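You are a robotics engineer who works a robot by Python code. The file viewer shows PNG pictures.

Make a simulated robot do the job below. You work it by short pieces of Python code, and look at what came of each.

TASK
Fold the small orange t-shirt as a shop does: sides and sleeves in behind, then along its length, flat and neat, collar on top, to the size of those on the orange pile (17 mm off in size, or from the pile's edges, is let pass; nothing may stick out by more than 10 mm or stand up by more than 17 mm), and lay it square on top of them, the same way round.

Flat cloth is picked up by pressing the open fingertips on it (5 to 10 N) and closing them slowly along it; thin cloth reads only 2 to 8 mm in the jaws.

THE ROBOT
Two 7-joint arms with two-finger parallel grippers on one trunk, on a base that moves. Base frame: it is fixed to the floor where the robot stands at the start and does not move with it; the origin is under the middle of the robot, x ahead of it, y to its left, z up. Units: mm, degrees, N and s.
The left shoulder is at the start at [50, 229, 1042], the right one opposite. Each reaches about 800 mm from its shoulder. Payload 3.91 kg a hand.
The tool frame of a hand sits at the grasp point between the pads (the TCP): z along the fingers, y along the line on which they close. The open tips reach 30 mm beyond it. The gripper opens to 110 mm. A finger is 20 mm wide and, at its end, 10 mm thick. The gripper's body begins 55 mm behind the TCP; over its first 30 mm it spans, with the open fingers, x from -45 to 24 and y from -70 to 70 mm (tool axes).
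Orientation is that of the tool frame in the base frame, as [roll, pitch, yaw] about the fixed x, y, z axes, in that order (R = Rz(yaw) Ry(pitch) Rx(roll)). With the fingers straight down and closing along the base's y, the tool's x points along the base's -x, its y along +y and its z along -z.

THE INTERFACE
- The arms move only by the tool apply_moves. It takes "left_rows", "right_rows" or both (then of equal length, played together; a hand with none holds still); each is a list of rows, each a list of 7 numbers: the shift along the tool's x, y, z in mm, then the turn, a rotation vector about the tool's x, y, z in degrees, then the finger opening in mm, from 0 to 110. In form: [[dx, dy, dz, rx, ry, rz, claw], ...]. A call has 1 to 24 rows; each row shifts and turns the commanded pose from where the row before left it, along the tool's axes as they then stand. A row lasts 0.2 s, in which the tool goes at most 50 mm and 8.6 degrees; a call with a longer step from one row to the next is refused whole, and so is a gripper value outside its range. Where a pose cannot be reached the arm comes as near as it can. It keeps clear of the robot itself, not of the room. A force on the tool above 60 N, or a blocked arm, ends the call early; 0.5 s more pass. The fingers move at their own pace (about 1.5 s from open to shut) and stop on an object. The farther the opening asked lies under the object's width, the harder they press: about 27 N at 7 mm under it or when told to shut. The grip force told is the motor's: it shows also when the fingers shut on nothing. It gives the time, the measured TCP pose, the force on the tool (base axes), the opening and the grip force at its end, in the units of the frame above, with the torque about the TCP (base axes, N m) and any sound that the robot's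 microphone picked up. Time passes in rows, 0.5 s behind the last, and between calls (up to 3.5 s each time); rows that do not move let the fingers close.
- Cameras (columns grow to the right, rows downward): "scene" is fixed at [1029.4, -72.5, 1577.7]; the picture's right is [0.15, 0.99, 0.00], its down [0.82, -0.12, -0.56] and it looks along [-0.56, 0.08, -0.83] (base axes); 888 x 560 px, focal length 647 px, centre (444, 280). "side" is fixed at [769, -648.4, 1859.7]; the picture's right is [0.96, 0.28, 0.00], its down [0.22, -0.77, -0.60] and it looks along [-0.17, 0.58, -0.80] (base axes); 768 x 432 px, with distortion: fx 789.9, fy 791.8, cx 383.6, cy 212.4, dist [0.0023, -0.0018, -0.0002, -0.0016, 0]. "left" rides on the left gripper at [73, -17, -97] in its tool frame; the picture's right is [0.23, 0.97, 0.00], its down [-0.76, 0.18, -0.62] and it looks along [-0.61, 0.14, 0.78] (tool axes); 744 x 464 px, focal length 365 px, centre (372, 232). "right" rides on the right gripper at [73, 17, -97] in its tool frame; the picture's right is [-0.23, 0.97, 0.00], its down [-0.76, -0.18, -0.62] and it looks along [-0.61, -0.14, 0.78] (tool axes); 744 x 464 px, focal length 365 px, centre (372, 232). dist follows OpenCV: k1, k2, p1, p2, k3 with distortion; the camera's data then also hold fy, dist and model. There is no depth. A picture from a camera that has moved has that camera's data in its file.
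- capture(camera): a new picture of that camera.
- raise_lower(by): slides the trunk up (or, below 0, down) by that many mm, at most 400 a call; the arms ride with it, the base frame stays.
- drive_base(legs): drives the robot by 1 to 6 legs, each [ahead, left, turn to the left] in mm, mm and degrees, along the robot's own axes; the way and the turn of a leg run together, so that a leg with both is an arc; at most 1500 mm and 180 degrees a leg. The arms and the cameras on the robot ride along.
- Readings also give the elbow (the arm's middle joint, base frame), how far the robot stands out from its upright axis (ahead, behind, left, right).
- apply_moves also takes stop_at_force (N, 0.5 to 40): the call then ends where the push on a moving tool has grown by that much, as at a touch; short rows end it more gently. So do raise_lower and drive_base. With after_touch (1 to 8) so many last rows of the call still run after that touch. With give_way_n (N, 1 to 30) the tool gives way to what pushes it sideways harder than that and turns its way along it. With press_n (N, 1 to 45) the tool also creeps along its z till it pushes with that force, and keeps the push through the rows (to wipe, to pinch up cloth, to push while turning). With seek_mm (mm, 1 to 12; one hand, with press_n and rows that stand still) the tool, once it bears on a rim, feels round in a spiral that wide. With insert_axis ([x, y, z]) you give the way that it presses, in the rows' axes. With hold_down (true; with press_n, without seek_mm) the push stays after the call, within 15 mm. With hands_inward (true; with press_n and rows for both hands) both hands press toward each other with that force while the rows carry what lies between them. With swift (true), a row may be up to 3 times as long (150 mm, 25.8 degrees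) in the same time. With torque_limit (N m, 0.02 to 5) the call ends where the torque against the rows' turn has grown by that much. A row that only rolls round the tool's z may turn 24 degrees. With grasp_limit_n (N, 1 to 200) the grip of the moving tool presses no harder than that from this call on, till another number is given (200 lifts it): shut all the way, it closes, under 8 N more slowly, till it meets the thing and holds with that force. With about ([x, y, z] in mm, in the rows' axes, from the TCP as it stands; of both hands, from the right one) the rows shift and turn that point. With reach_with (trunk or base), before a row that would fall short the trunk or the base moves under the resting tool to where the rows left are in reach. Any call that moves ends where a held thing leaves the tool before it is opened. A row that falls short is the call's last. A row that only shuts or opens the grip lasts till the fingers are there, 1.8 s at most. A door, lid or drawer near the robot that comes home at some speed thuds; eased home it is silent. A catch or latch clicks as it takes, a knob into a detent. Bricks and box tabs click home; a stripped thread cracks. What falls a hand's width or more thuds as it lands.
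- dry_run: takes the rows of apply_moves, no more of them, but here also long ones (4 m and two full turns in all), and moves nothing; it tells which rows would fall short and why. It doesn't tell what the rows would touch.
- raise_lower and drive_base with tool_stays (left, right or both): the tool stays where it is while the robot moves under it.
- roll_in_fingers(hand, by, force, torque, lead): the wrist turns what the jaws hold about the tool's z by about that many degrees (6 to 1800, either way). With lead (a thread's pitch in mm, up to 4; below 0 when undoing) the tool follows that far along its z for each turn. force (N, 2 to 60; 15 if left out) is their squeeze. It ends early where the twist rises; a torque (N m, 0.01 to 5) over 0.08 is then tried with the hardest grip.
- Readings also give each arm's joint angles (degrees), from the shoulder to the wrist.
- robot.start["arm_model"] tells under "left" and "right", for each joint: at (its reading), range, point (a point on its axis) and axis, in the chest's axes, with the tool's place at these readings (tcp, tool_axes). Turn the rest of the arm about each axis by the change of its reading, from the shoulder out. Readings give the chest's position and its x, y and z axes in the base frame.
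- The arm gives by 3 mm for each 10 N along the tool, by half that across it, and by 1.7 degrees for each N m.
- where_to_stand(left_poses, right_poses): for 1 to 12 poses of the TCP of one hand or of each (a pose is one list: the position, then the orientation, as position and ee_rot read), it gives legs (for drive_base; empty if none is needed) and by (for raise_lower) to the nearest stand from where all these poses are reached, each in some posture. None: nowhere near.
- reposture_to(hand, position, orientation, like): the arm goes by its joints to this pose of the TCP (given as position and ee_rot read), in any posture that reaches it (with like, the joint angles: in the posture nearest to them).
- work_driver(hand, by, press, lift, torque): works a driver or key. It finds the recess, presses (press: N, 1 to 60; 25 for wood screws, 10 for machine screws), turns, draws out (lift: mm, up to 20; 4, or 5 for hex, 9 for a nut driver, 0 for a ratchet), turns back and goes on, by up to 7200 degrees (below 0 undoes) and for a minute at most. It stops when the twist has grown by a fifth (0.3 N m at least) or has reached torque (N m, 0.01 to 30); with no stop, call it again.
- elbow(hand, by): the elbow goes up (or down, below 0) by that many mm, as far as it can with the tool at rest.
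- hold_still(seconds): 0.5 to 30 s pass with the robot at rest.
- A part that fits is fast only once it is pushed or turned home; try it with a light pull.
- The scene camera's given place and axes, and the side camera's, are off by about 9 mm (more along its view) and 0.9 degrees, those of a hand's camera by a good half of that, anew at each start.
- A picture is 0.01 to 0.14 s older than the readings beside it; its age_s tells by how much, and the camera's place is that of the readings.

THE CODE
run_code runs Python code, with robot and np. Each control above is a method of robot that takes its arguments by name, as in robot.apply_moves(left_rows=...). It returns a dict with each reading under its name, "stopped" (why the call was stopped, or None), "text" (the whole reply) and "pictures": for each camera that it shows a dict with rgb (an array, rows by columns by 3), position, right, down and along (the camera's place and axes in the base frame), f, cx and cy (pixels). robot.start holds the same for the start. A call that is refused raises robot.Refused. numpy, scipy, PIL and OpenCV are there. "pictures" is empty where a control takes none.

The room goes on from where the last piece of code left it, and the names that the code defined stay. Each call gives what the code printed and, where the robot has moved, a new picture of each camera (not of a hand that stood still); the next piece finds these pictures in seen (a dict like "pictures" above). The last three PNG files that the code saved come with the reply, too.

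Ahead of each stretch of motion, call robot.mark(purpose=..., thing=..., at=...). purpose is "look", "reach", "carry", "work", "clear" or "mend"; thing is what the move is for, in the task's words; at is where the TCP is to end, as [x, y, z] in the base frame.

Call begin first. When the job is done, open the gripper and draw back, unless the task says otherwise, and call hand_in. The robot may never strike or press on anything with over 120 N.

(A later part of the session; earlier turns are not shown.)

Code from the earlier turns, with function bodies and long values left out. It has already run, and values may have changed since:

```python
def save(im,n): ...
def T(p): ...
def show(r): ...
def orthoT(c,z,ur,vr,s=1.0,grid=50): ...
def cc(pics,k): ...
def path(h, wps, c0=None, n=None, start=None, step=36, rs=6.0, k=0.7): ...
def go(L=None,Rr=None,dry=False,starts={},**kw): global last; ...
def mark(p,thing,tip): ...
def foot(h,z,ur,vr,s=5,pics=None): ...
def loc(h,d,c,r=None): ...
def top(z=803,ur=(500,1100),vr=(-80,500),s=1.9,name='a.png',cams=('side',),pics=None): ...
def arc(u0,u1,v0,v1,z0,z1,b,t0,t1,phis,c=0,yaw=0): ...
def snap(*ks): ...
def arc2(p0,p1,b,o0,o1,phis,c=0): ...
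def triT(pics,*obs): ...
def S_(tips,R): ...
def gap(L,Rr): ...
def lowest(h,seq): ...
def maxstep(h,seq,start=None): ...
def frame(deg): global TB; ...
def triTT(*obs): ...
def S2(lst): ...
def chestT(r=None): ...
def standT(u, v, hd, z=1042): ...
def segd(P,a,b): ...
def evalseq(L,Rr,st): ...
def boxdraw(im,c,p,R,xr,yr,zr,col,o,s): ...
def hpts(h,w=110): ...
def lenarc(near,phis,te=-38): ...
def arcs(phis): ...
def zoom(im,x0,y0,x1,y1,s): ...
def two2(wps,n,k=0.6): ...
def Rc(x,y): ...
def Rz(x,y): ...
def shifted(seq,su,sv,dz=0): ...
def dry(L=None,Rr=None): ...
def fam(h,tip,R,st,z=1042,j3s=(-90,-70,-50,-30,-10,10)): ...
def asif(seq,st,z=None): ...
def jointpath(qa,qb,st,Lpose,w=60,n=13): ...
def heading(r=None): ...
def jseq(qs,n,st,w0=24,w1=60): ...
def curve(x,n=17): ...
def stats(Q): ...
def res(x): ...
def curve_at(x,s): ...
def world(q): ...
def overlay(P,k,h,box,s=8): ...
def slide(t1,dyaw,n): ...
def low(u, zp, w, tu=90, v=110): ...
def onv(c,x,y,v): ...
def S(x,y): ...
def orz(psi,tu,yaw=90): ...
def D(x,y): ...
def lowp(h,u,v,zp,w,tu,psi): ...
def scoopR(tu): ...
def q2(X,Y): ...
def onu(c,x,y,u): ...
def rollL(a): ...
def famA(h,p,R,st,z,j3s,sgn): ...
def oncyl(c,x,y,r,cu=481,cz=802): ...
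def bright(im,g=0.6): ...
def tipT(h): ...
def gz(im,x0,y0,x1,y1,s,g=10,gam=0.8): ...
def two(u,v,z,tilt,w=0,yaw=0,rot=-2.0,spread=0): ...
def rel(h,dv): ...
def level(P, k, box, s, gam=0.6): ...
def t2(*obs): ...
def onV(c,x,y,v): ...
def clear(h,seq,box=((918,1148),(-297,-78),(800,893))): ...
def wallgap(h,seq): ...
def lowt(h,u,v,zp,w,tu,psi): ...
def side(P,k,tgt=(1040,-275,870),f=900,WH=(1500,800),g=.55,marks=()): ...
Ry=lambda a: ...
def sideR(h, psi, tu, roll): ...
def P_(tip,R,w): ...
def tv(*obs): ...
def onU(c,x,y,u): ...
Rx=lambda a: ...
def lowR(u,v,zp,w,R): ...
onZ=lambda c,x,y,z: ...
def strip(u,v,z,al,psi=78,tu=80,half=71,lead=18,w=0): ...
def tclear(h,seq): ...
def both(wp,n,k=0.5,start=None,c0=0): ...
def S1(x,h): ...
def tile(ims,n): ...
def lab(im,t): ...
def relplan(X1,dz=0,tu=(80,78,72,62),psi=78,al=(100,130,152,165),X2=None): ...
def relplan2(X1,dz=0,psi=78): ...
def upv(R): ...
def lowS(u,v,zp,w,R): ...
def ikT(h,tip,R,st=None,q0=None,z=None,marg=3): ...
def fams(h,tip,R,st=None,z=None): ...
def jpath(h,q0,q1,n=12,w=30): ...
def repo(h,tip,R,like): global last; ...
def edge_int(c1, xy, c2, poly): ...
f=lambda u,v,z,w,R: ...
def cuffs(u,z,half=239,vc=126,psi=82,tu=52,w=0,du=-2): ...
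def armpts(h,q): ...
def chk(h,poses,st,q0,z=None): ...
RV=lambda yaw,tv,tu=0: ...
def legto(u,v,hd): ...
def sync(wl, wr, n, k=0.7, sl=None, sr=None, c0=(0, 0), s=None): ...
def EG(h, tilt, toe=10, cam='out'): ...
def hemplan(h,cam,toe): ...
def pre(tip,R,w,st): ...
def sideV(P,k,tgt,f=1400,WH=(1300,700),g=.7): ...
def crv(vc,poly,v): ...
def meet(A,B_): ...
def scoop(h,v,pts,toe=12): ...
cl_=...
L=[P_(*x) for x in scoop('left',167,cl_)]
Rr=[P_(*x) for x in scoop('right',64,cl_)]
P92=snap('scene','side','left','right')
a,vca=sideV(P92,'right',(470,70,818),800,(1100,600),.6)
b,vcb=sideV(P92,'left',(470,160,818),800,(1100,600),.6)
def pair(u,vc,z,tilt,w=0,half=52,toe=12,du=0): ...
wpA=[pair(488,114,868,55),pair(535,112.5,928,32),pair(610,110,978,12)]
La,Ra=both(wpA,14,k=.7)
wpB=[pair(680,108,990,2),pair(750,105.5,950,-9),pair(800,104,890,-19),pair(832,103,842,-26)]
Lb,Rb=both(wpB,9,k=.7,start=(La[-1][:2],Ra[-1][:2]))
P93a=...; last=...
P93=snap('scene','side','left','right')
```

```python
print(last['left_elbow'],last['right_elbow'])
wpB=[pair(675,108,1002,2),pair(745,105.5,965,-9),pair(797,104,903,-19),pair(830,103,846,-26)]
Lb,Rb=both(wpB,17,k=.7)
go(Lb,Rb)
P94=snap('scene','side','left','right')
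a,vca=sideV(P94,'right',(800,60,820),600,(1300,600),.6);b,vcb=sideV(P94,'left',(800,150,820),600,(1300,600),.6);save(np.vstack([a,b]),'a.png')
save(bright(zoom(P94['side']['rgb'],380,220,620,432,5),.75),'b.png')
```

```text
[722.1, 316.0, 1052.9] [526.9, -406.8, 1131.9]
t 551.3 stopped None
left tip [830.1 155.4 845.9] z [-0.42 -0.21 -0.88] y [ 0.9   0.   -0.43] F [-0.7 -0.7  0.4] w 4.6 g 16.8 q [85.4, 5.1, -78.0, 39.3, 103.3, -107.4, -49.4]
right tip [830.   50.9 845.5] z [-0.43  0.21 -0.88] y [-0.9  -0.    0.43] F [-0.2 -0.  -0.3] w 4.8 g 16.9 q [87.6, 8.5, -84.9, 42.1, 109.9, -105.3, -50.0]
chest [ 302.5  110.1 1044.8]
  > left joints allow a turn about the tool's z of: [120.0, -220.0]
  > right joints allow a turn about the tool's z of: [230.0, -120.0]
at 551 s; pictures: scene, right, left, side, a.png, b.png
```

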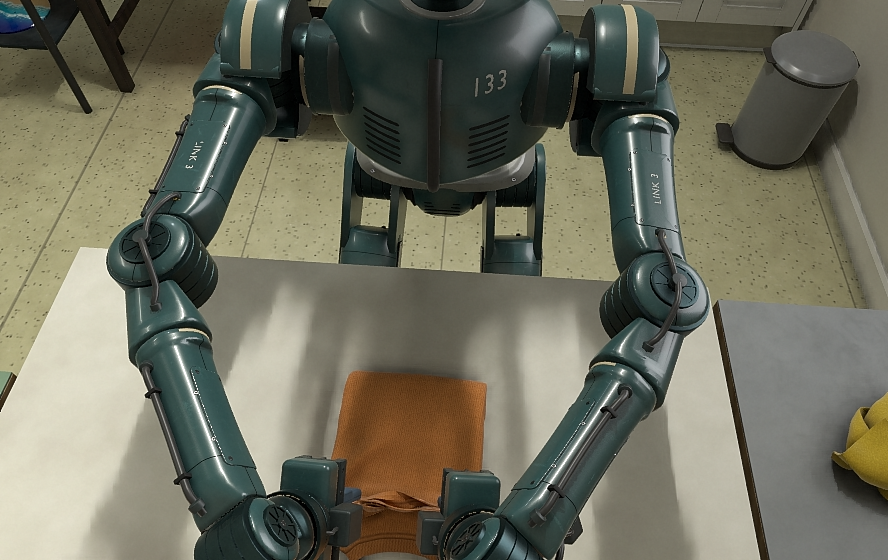

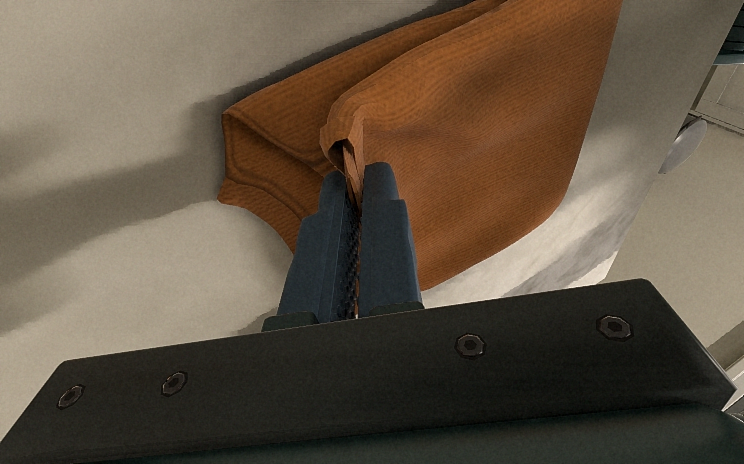

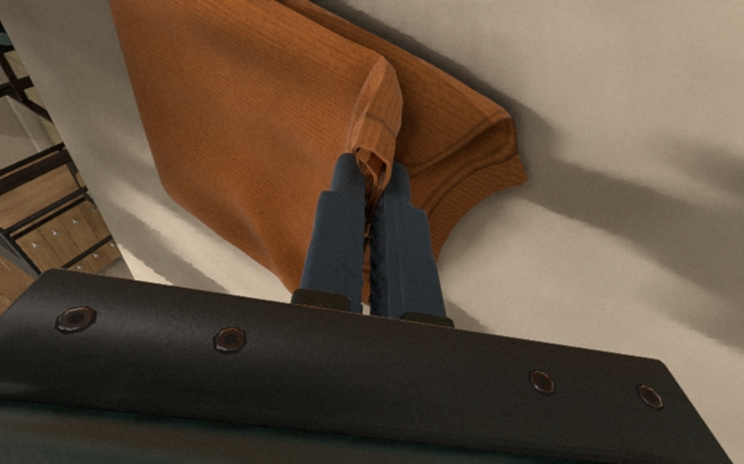

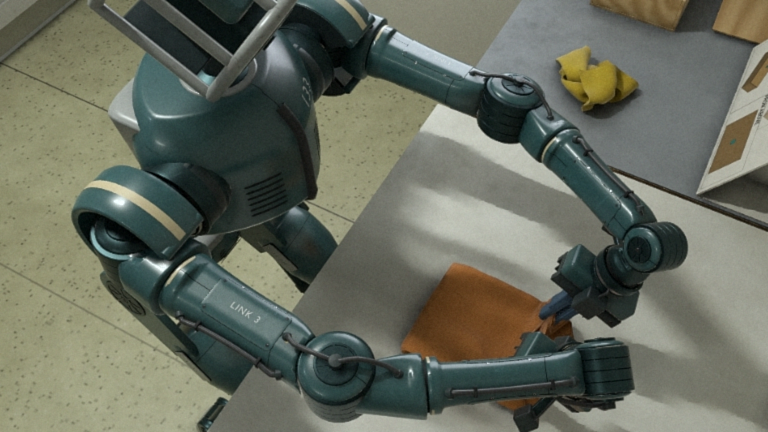

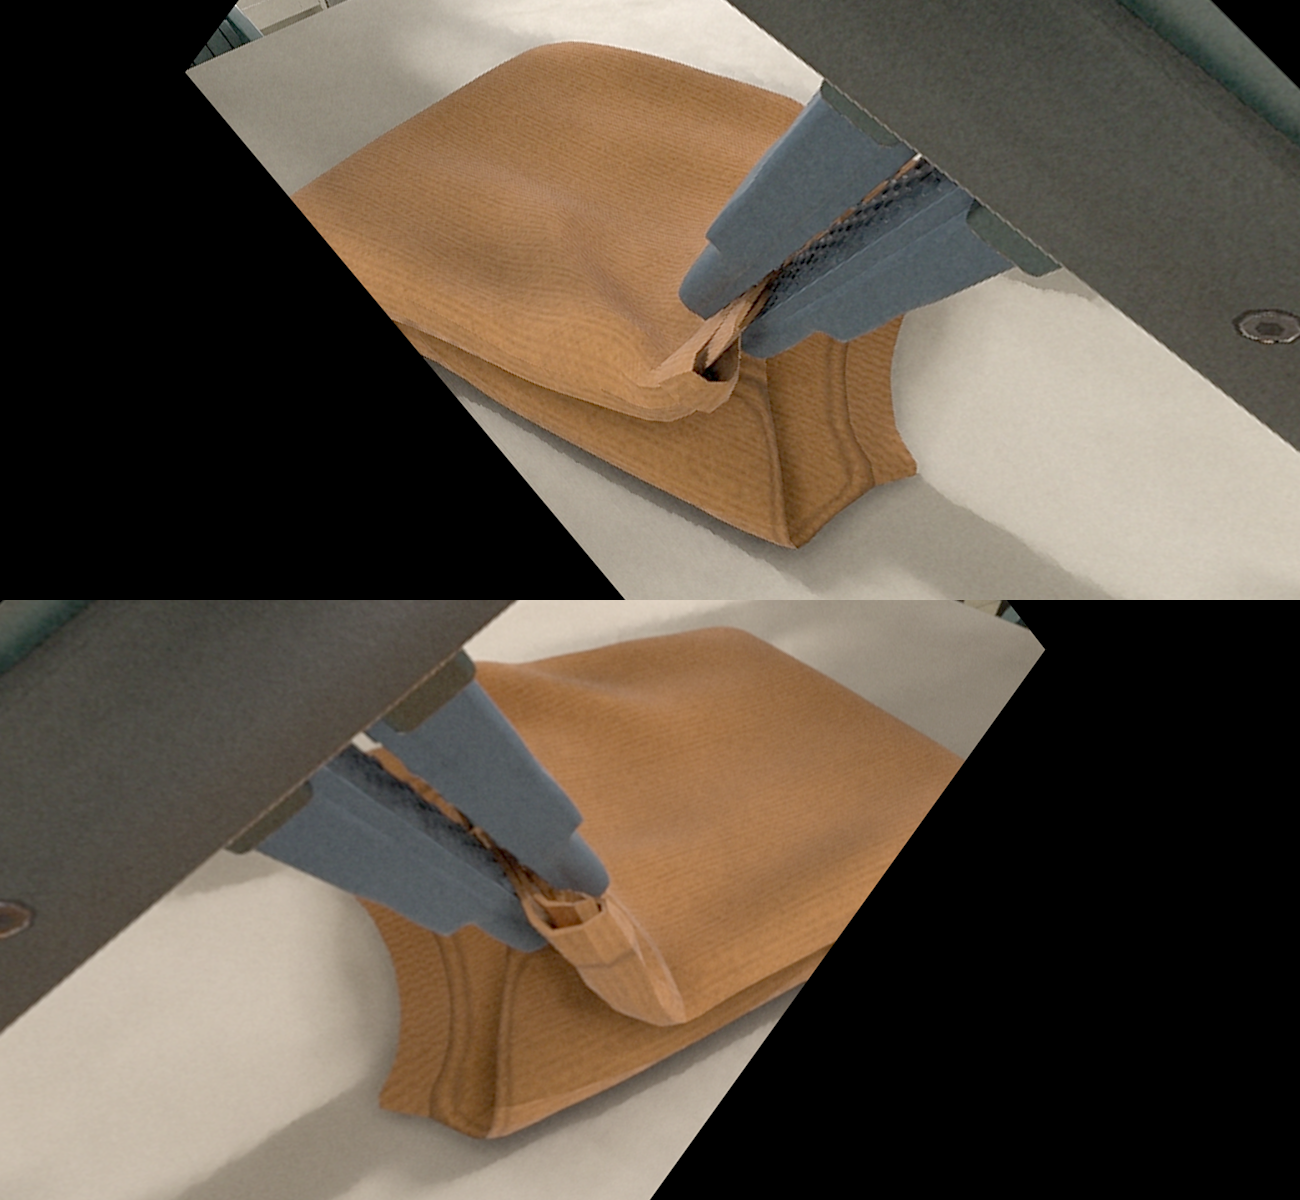

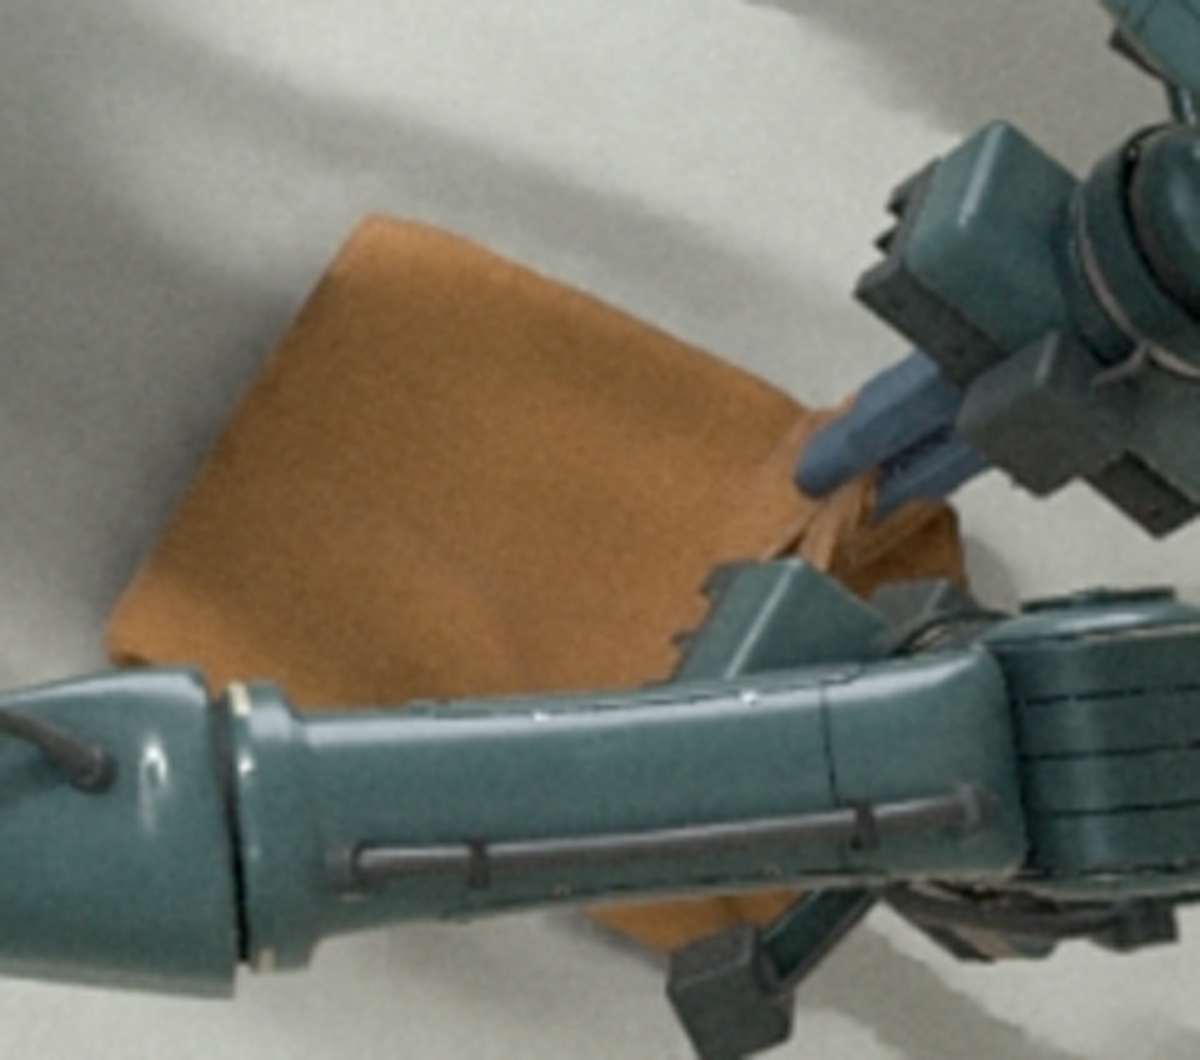

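```python
print('fold R',triT(P94,('scene',351,372.5),('side',402,348)),'fold L',triT(P94,('scene',486,384),('side',454,263)))
print('collar tips',onZ(vca,917,470,803),onZ(vcb,381,502,803),'shoulders',onZ(vca,797,546,808),onZ(vcb,490,536,808))
print('kink L',onZ(vcb,680,421,826),onV(vcb,680,421,188),'kink R',onV(vca,660,420,18),'hem corner L',onV(vcb,555,328,187),'R',onV(vca,700,372,20))
save(orthoT(cc(P94,'scene'),818,(620,890),(-20,230),4,10),'a.png')
```

```text
fold R (array([662.7,  21.8, 815.7]), [0.1, 0.1]) fold L (array([663.7, 195. , 811.7]), [0.6, 0.6])
collar tips [885.3  53.5 803. ] [885.7 158.9 803. ] shoulders [863.6  16.5 808. ] [865.8 184.  808. ]
kink L [817.9 191.1 826. ] [815.4 188.  819.6] kink R [825.6  18.  832.3] hem corner L [842.4 187.  870.9] R [833.4  20.  853.6]
at 551 s; pictures: a.png
```

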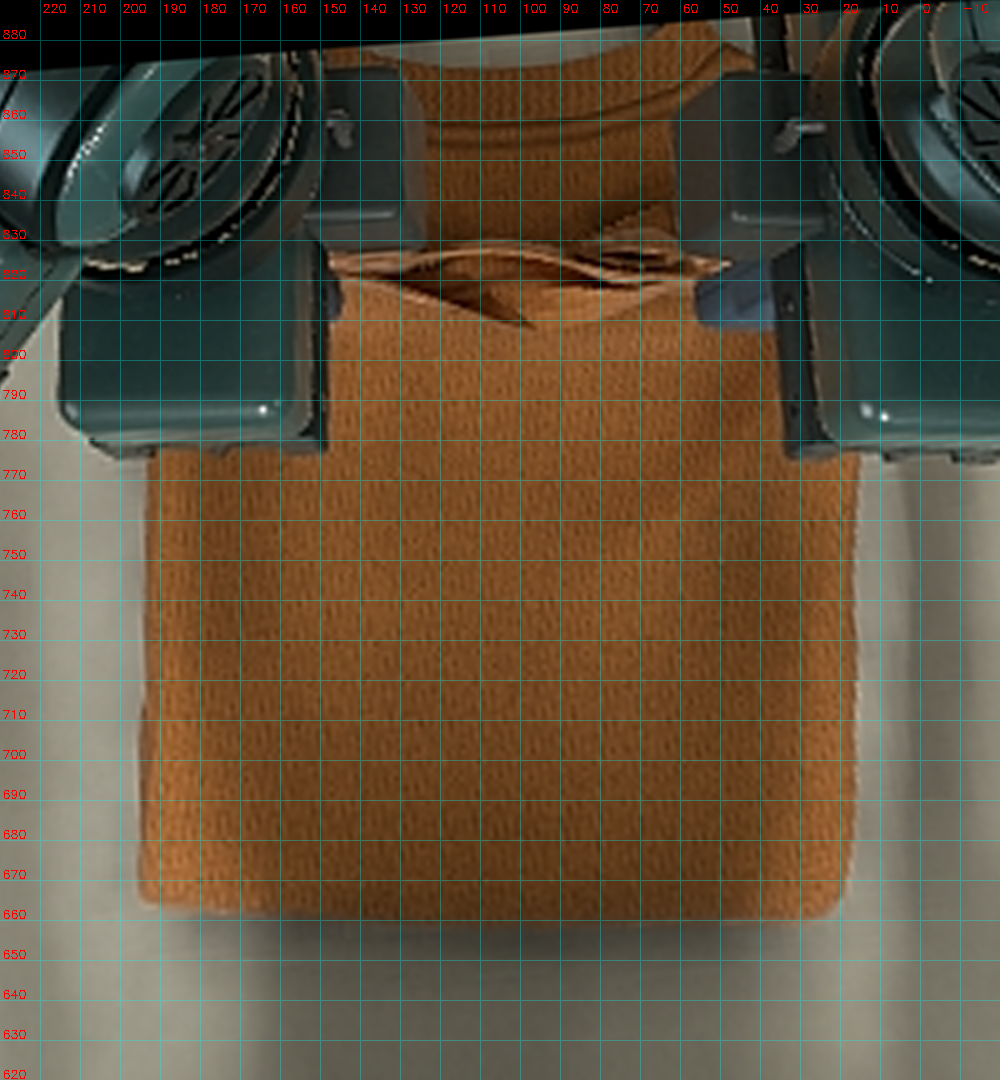

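```python
rows=[pair(836,102.5,840,-28),pair(841,102,835,-29),pair(842,102,835,-29,10),pair(843,102,837,-28,22),pair(851,102,838,-24,28),pair(863,102,843,-18,30),pair(868,102,860,-12,30)]
L=[S1(x,'left') for x in rows];Rr=[S1(x,'right') for x in rows]
wp=[pair(835,103,895,-4,24),pair(760,106,895,6,10),pair(708,108,862,10,0)]
L2,R2_=both(wp,10,k=.6,start=(L[-1][:2],Rr[-1][:2]),c0=30)
print(lowest('left',L+L2))
mark('clear','hem of the small orange t-shirt',(708,108,862))
go(L+L2,Rr+R2_)
P95=snap('scene','side','left','right')
save(orthoT(cc(P95,'scene'),818,(620,890),(-20,230),4,10),'a.png')
save(bright(zoom(P95['side']['rgb'],380,220,620,432,5),.75),'b.png')
```

```text
[833.5 828.3 825.9 825.3 826.3 833.3 852.8 864.  879.4 891.  892.4 892.3 891.5 887.9 877.2 866.1 858.2]
t 555.1 stopped None
left tip [707.4 159.9 862.8] z [ 0.16 -0.21 -0.96] y [ 0.99 -0.    0.17] F [ 0.1 -0.2  0.2] w 0.0 g 0.2 q [89.3, 34.6, -83.2, 118.2, 84.5, -82.7, -7.5]
right tip [708.   56.7 863.3] z [ 0.16  0.21 -0.96] y [-0.99  0.   -0.17] F [-0.2  0.3  0.1] w 0.0 g 0.0 q [93.9, 36.1, -88.1, 118.8, 86.7, -79.0, -7.2]
chest [ 302.6  110.1 1044.3]
  > left joints allow a turn about the tool's z of: [160.0, -180.0]
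  > right joints allow a turn about the tool's z of: [180.0, -160.0]
at 555 s; pictures: scene, right, left, side, a.png, b.png
```

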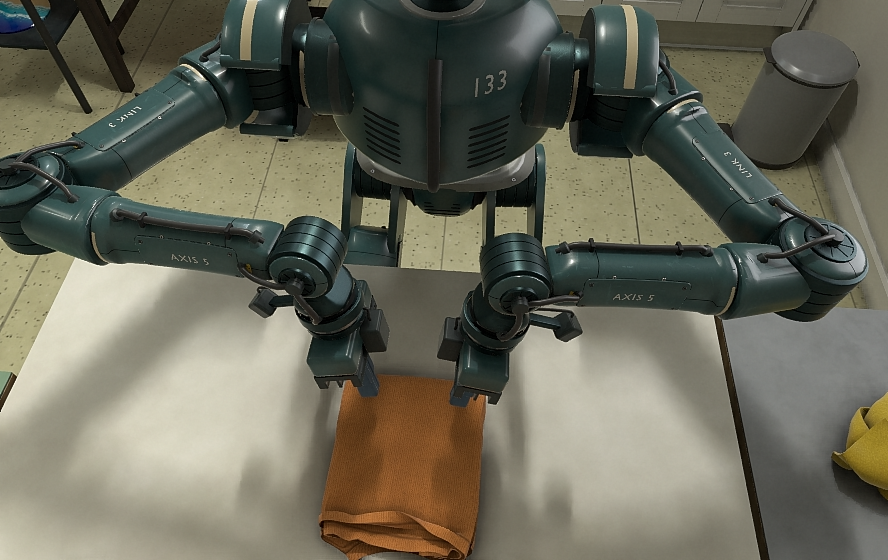

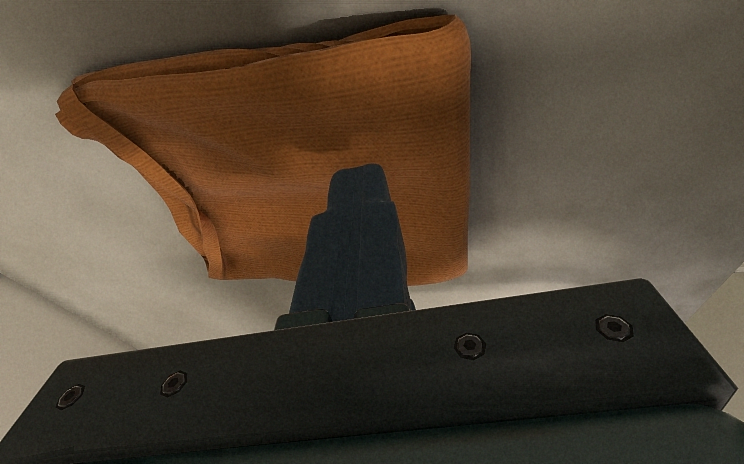

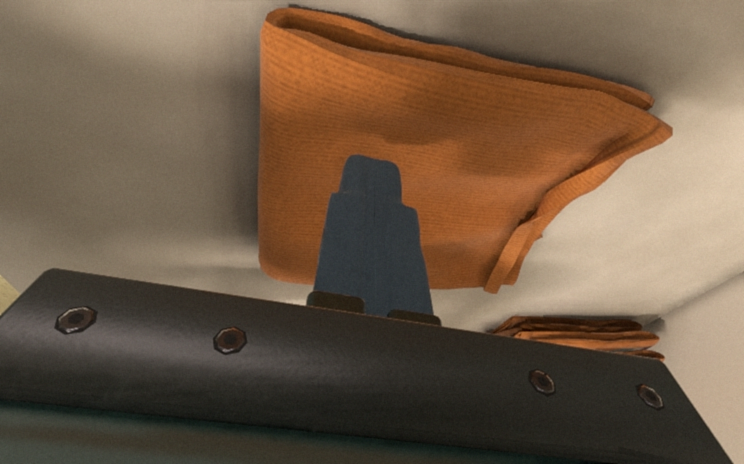

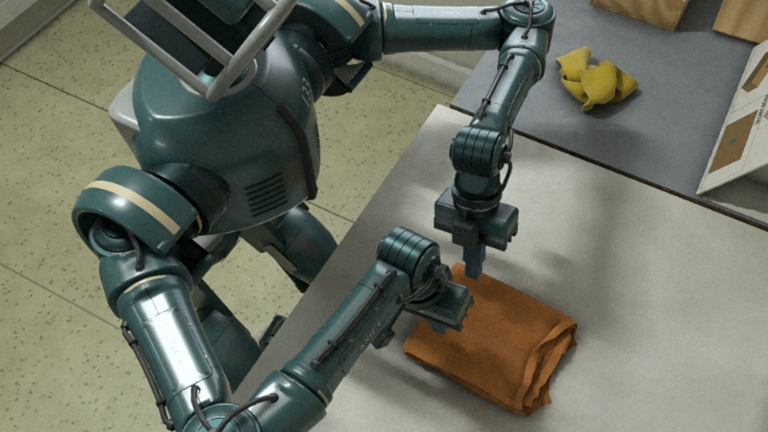

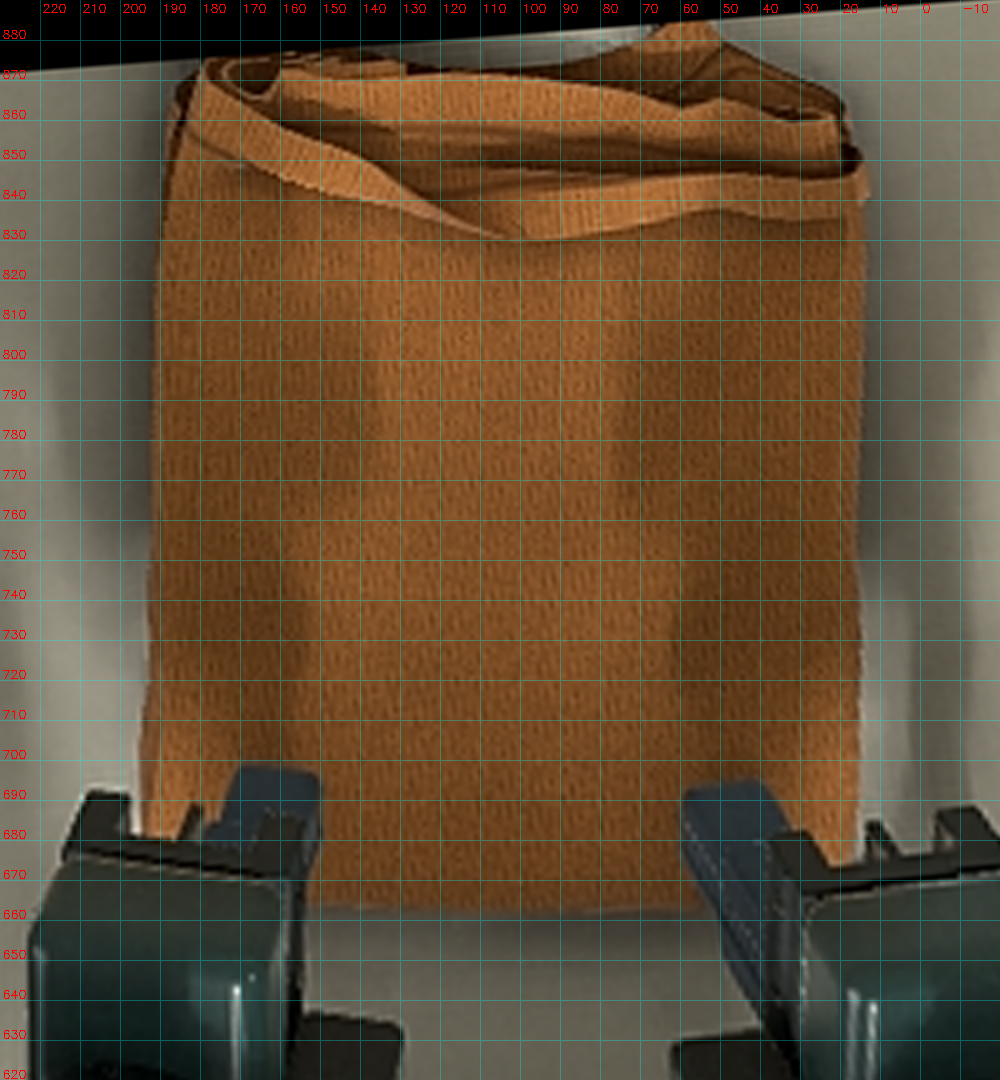

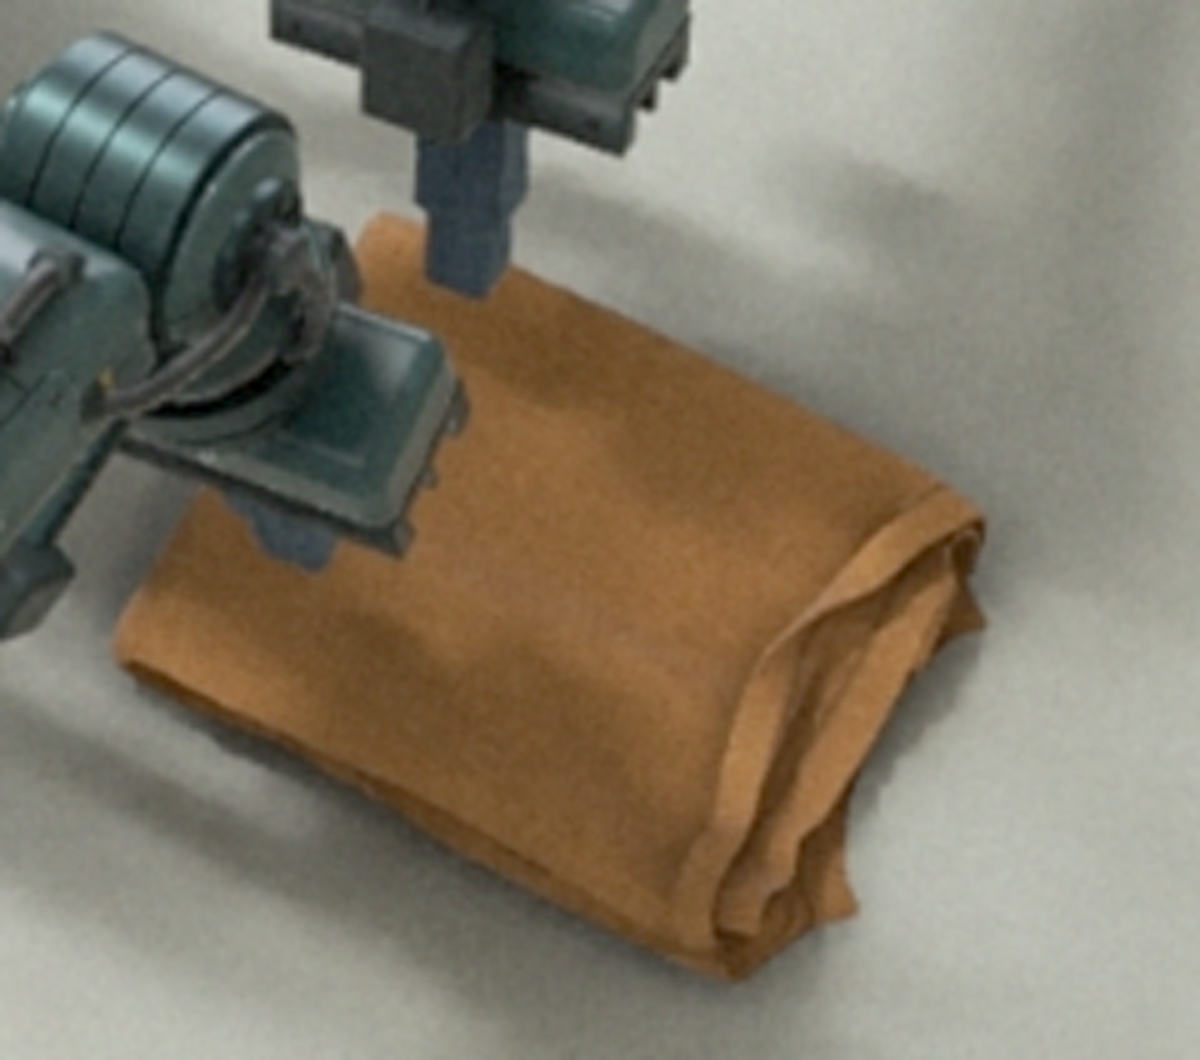

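```python
a,vca=sideV(P95,'right',(810,70,820),1300,(1400,650),.55);b,vcb=sideV(P95,'left',(810,130,820),1300,(1400,650),.6);save(np.vstack([a,b]),'a.png')
save(gz(P95['scene']['rgb'],305,480,495,560,8),'b.png')
```

```text
at 555 s; pictures: a.png, b.png
```

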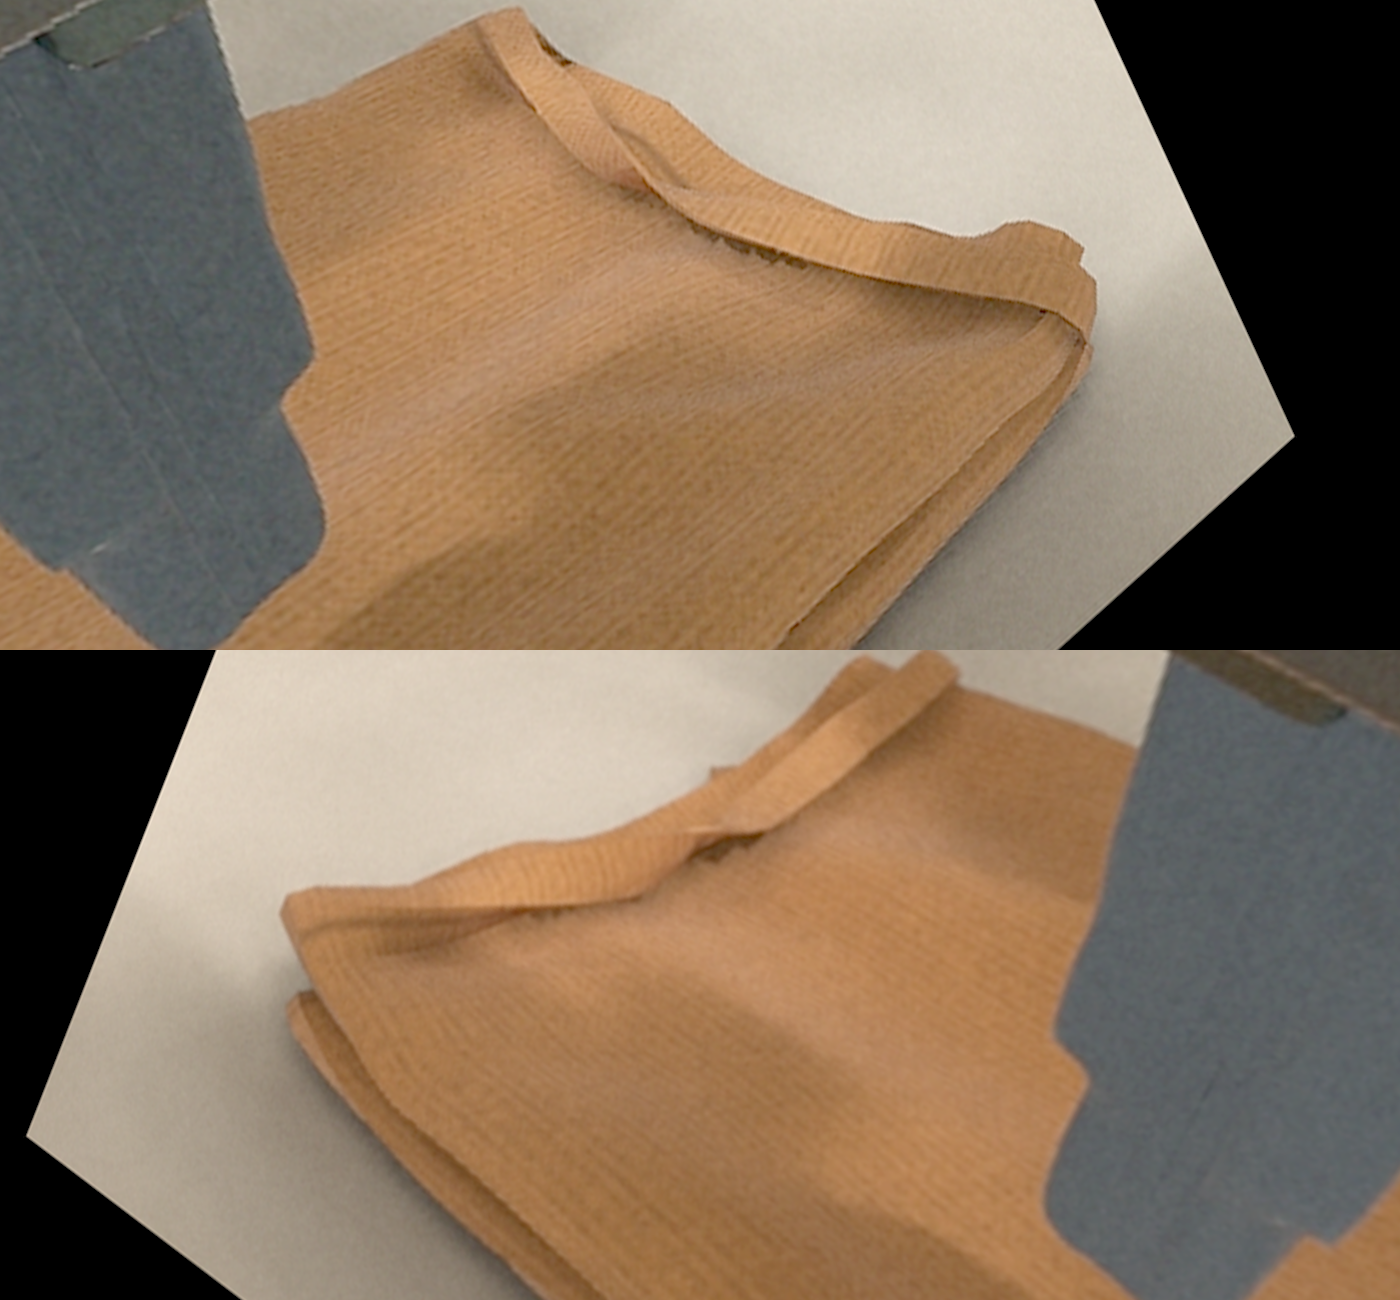

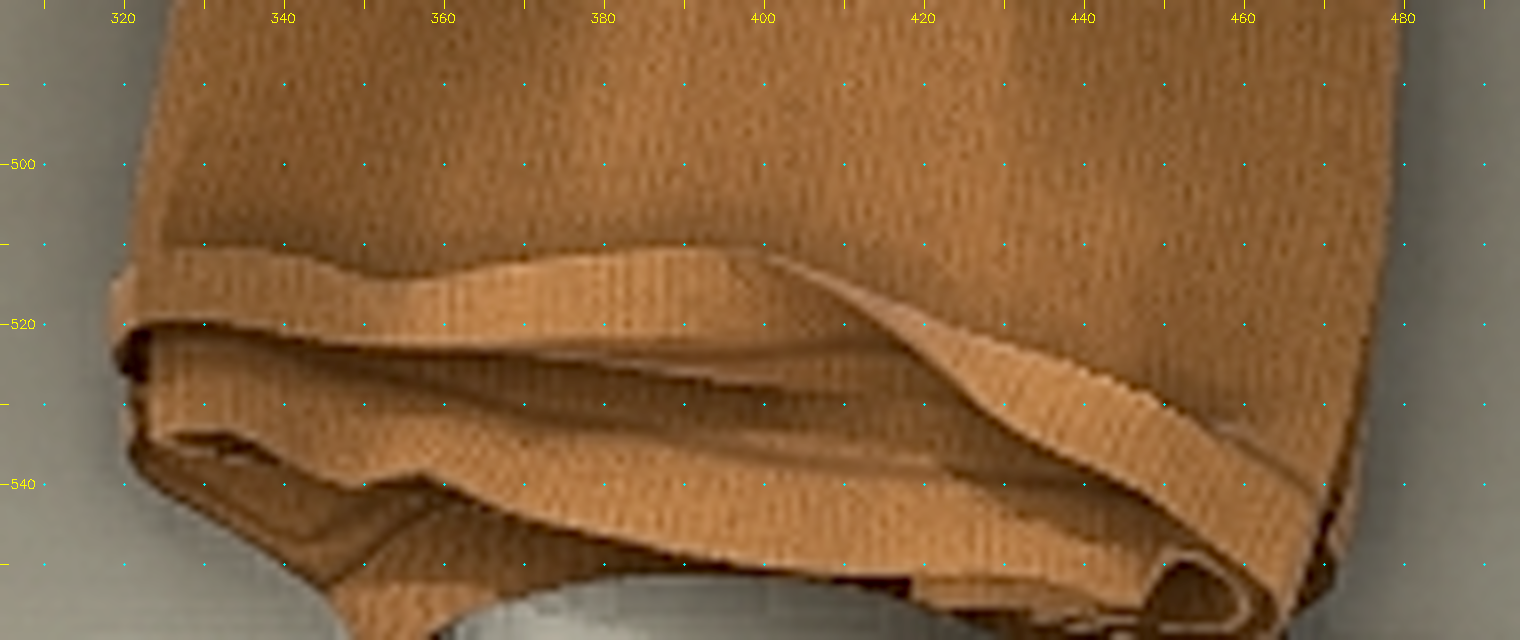

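```python
rows=[pair(707,107,z,10) for z in(850,836,826,818,813,809,806)]
mark('carry','small orange t-shirt',(495,107,810))
go([S1(x,'left') for x in rows],[S1(x,'right') for x in rows],stop_at_force=2.0)
P96=snap('scene','side','left','right')
```

```text
t 558.0 stopped stopped in row 7 (left hand): the force on the tool changed by as much as was asked; the commanded pose now lies on the row's line, as far along as the tool got
left tip [707.8 158.7 813.9] z [ 0.17 -0.21 -0.96] y [ 0.98 -0.    0.17] F [ 0.2 -0.4  1.8] w 0.0 g 0.0 q [84.2, 34.6, -86.9, 118.5, 77.2, -79.1, -7.0]
right tip [707.   54.4 813.2] z [ 0.17  0.21 -0.96] y [-0.98 -0.01 -0.17] F [-0.1  0.3  0.9] w 0.0 g 0.2 q [89.9, 36.6, -93.2, 119.7, 79.7, -74.1, -6.7]
chest [ 302.7  110.2 1041.7]
  > left joints allow a turn about the tool's z of: [160.0, -180.0]
  > right joints allow a turn about the tool's z of: [180.0, -160.0]
  > stopped in row 7 (left hand): the force on the tool changed by as much as was asked; the commanded pose now lies on the row's line, as far along as the tool got
at 558 s; pictures: scene, right, left, side
```

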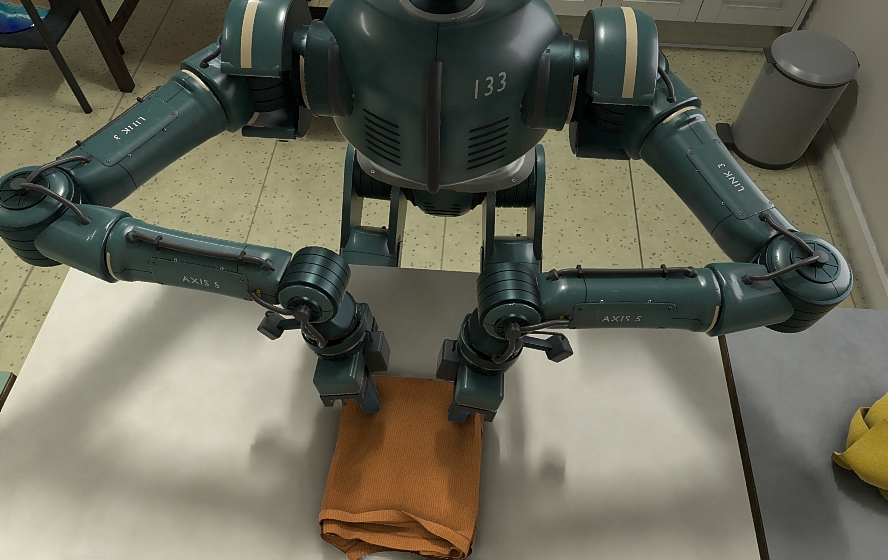

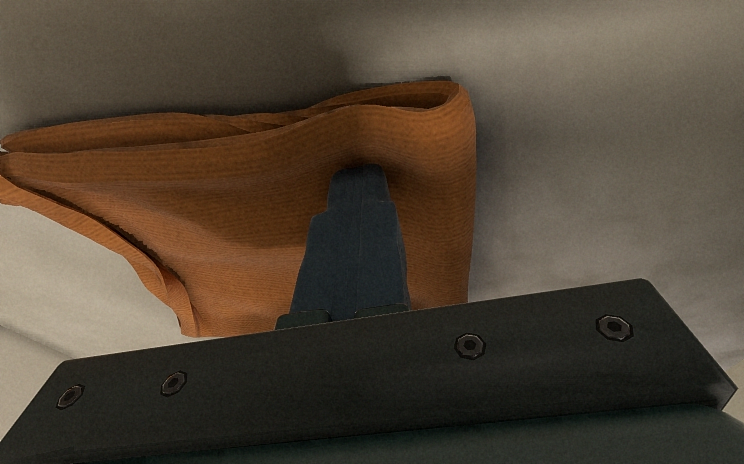

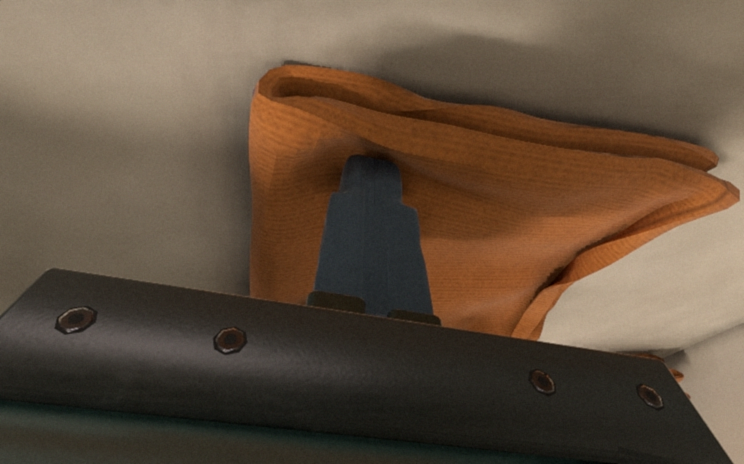

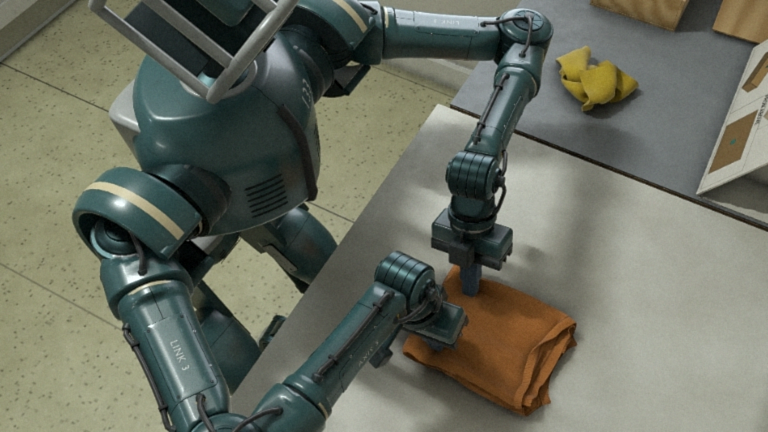

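```python
c=T(last['chest position'])
last=robot.drive_base(legs=[legto(c[0]-212,c[1],heading())],stop_at_force=12);show(last)
P97=snap('scene','side','left','right')
save(orthoT(cc(P97,'scene'),818,(420,700),(-20,230),4,10),'a.png')
```

```text
t 562.6 stopped None
left tip [493.9 159.3 814.2] z [ 0.17 -0.21 -0.96] y [0.98 0.   0.17] F [ 0.5 -0.4  1.4] w 0.0 g 0.0 q [84.2, 34.6, -86.9, 118.5, 77.2, -79.1, -7.0]
right tip [493.5  55.1 813.5] z [ 0.17  0.21 -0.96] y [-0.98 -0.01 -0.18] F [-0.1 -0.   0.7] w 0.0 g 0.1 q [89.9, 36.7, -93.2, 119.7, 79.7, -74.1, -6.7]
chest [  88.8  109.3 1041.5]
at 563 s; pictures: scene, right, left, side, a.png
```

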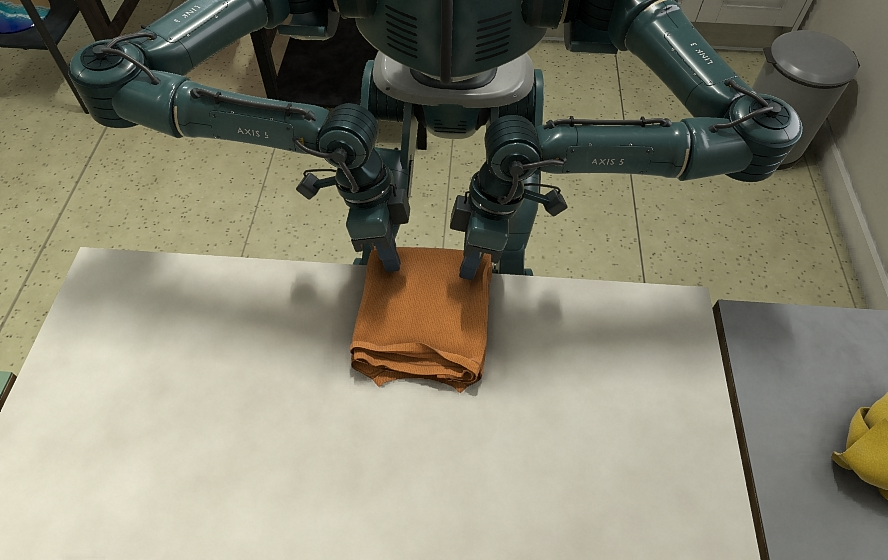

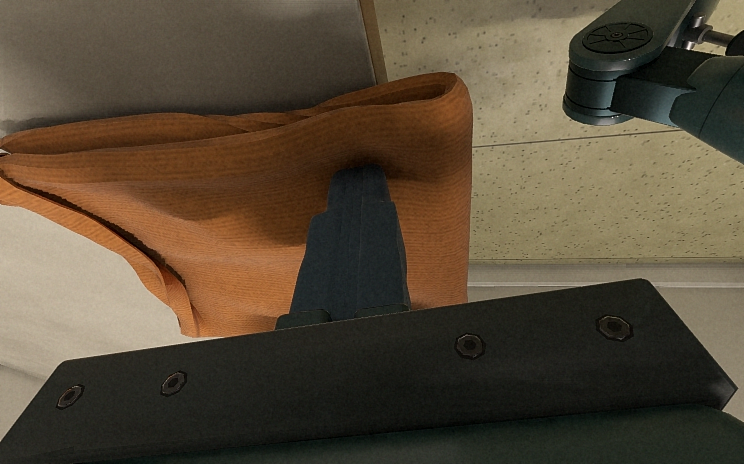

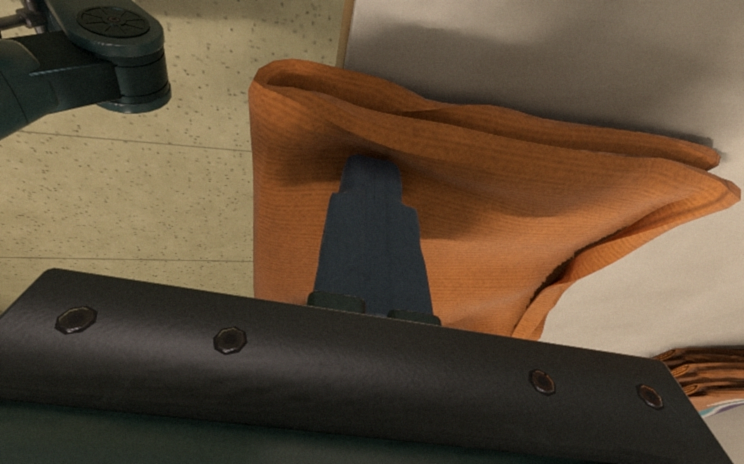

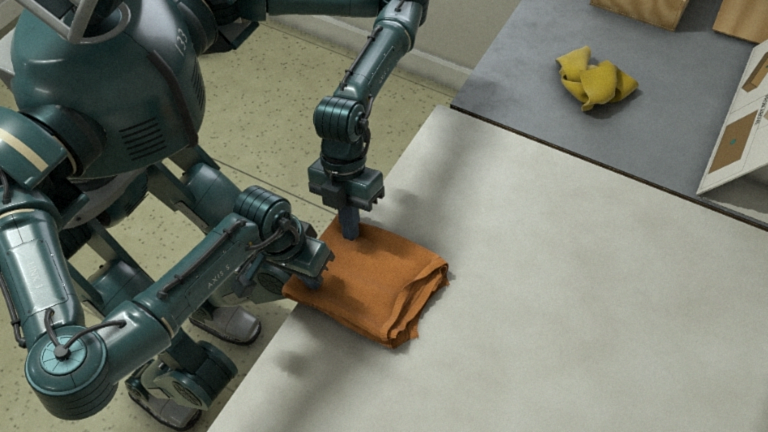

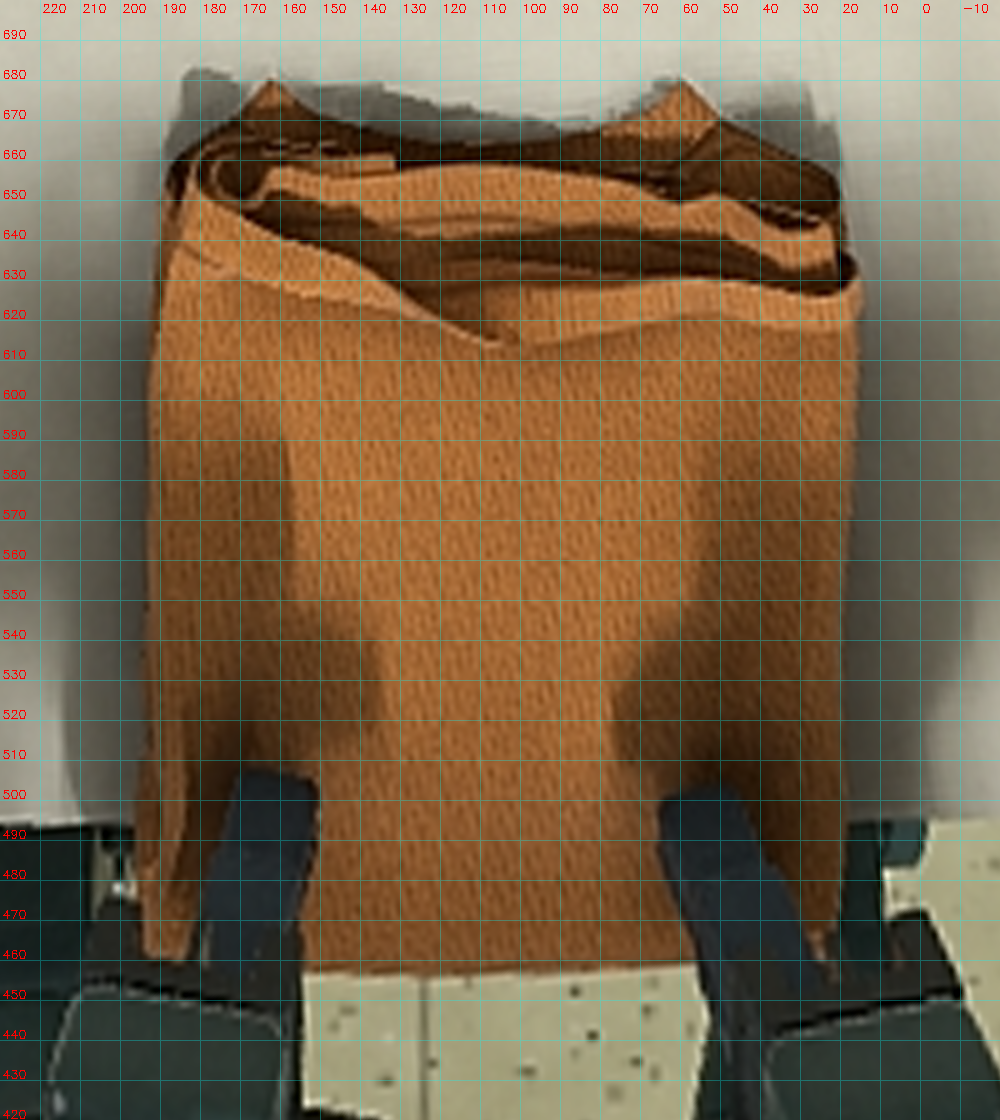

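```python
VC=107.5
seqs=[pair(492,VC,850,10),pair(492,VC,850,10)]
A=[pair(420,VC,850,10,20),pair(420,VC,825,45,50),pair(428,VC,812,82,60),pair(476,VC,815,82,50),pair(470,VC,860,55),pair(480,VC,960,20),pair(455,VC,1030,0),pair(452,VC,900,0),pair(500,VC,850,-20)]
for su in(15,-5):
  for suB,tl in((170,-40),(220,-45),(220,-55),(260,-50)):
    Bq=[pair(615,VC,835,tl)]
    L=asif([S1(x,'left') for x in A],(su,109,0))+asif([S1(x,'left') for x in Bq],(suB,109,0));Rr=asif([S1(x,'right') for x in A],(su,109,0))+asif([S1(x,'right') for x in Bq],(suB,109,0))
    print(su,suB,tl,dry(L,Rr)[:300])
```

```text
15 170 -40 every row is in reach
15 220 -45 every row is in reach
15 220 -55 every row is in reach
15 260 -50 every row is in reach
-5 170 -40 every row is in reach
-5 220 -45 every row is in reach
-5 220 -55 every row is in reach
-5 260 -50 every row is in reach
at 563 s; pictures: scene, side
```

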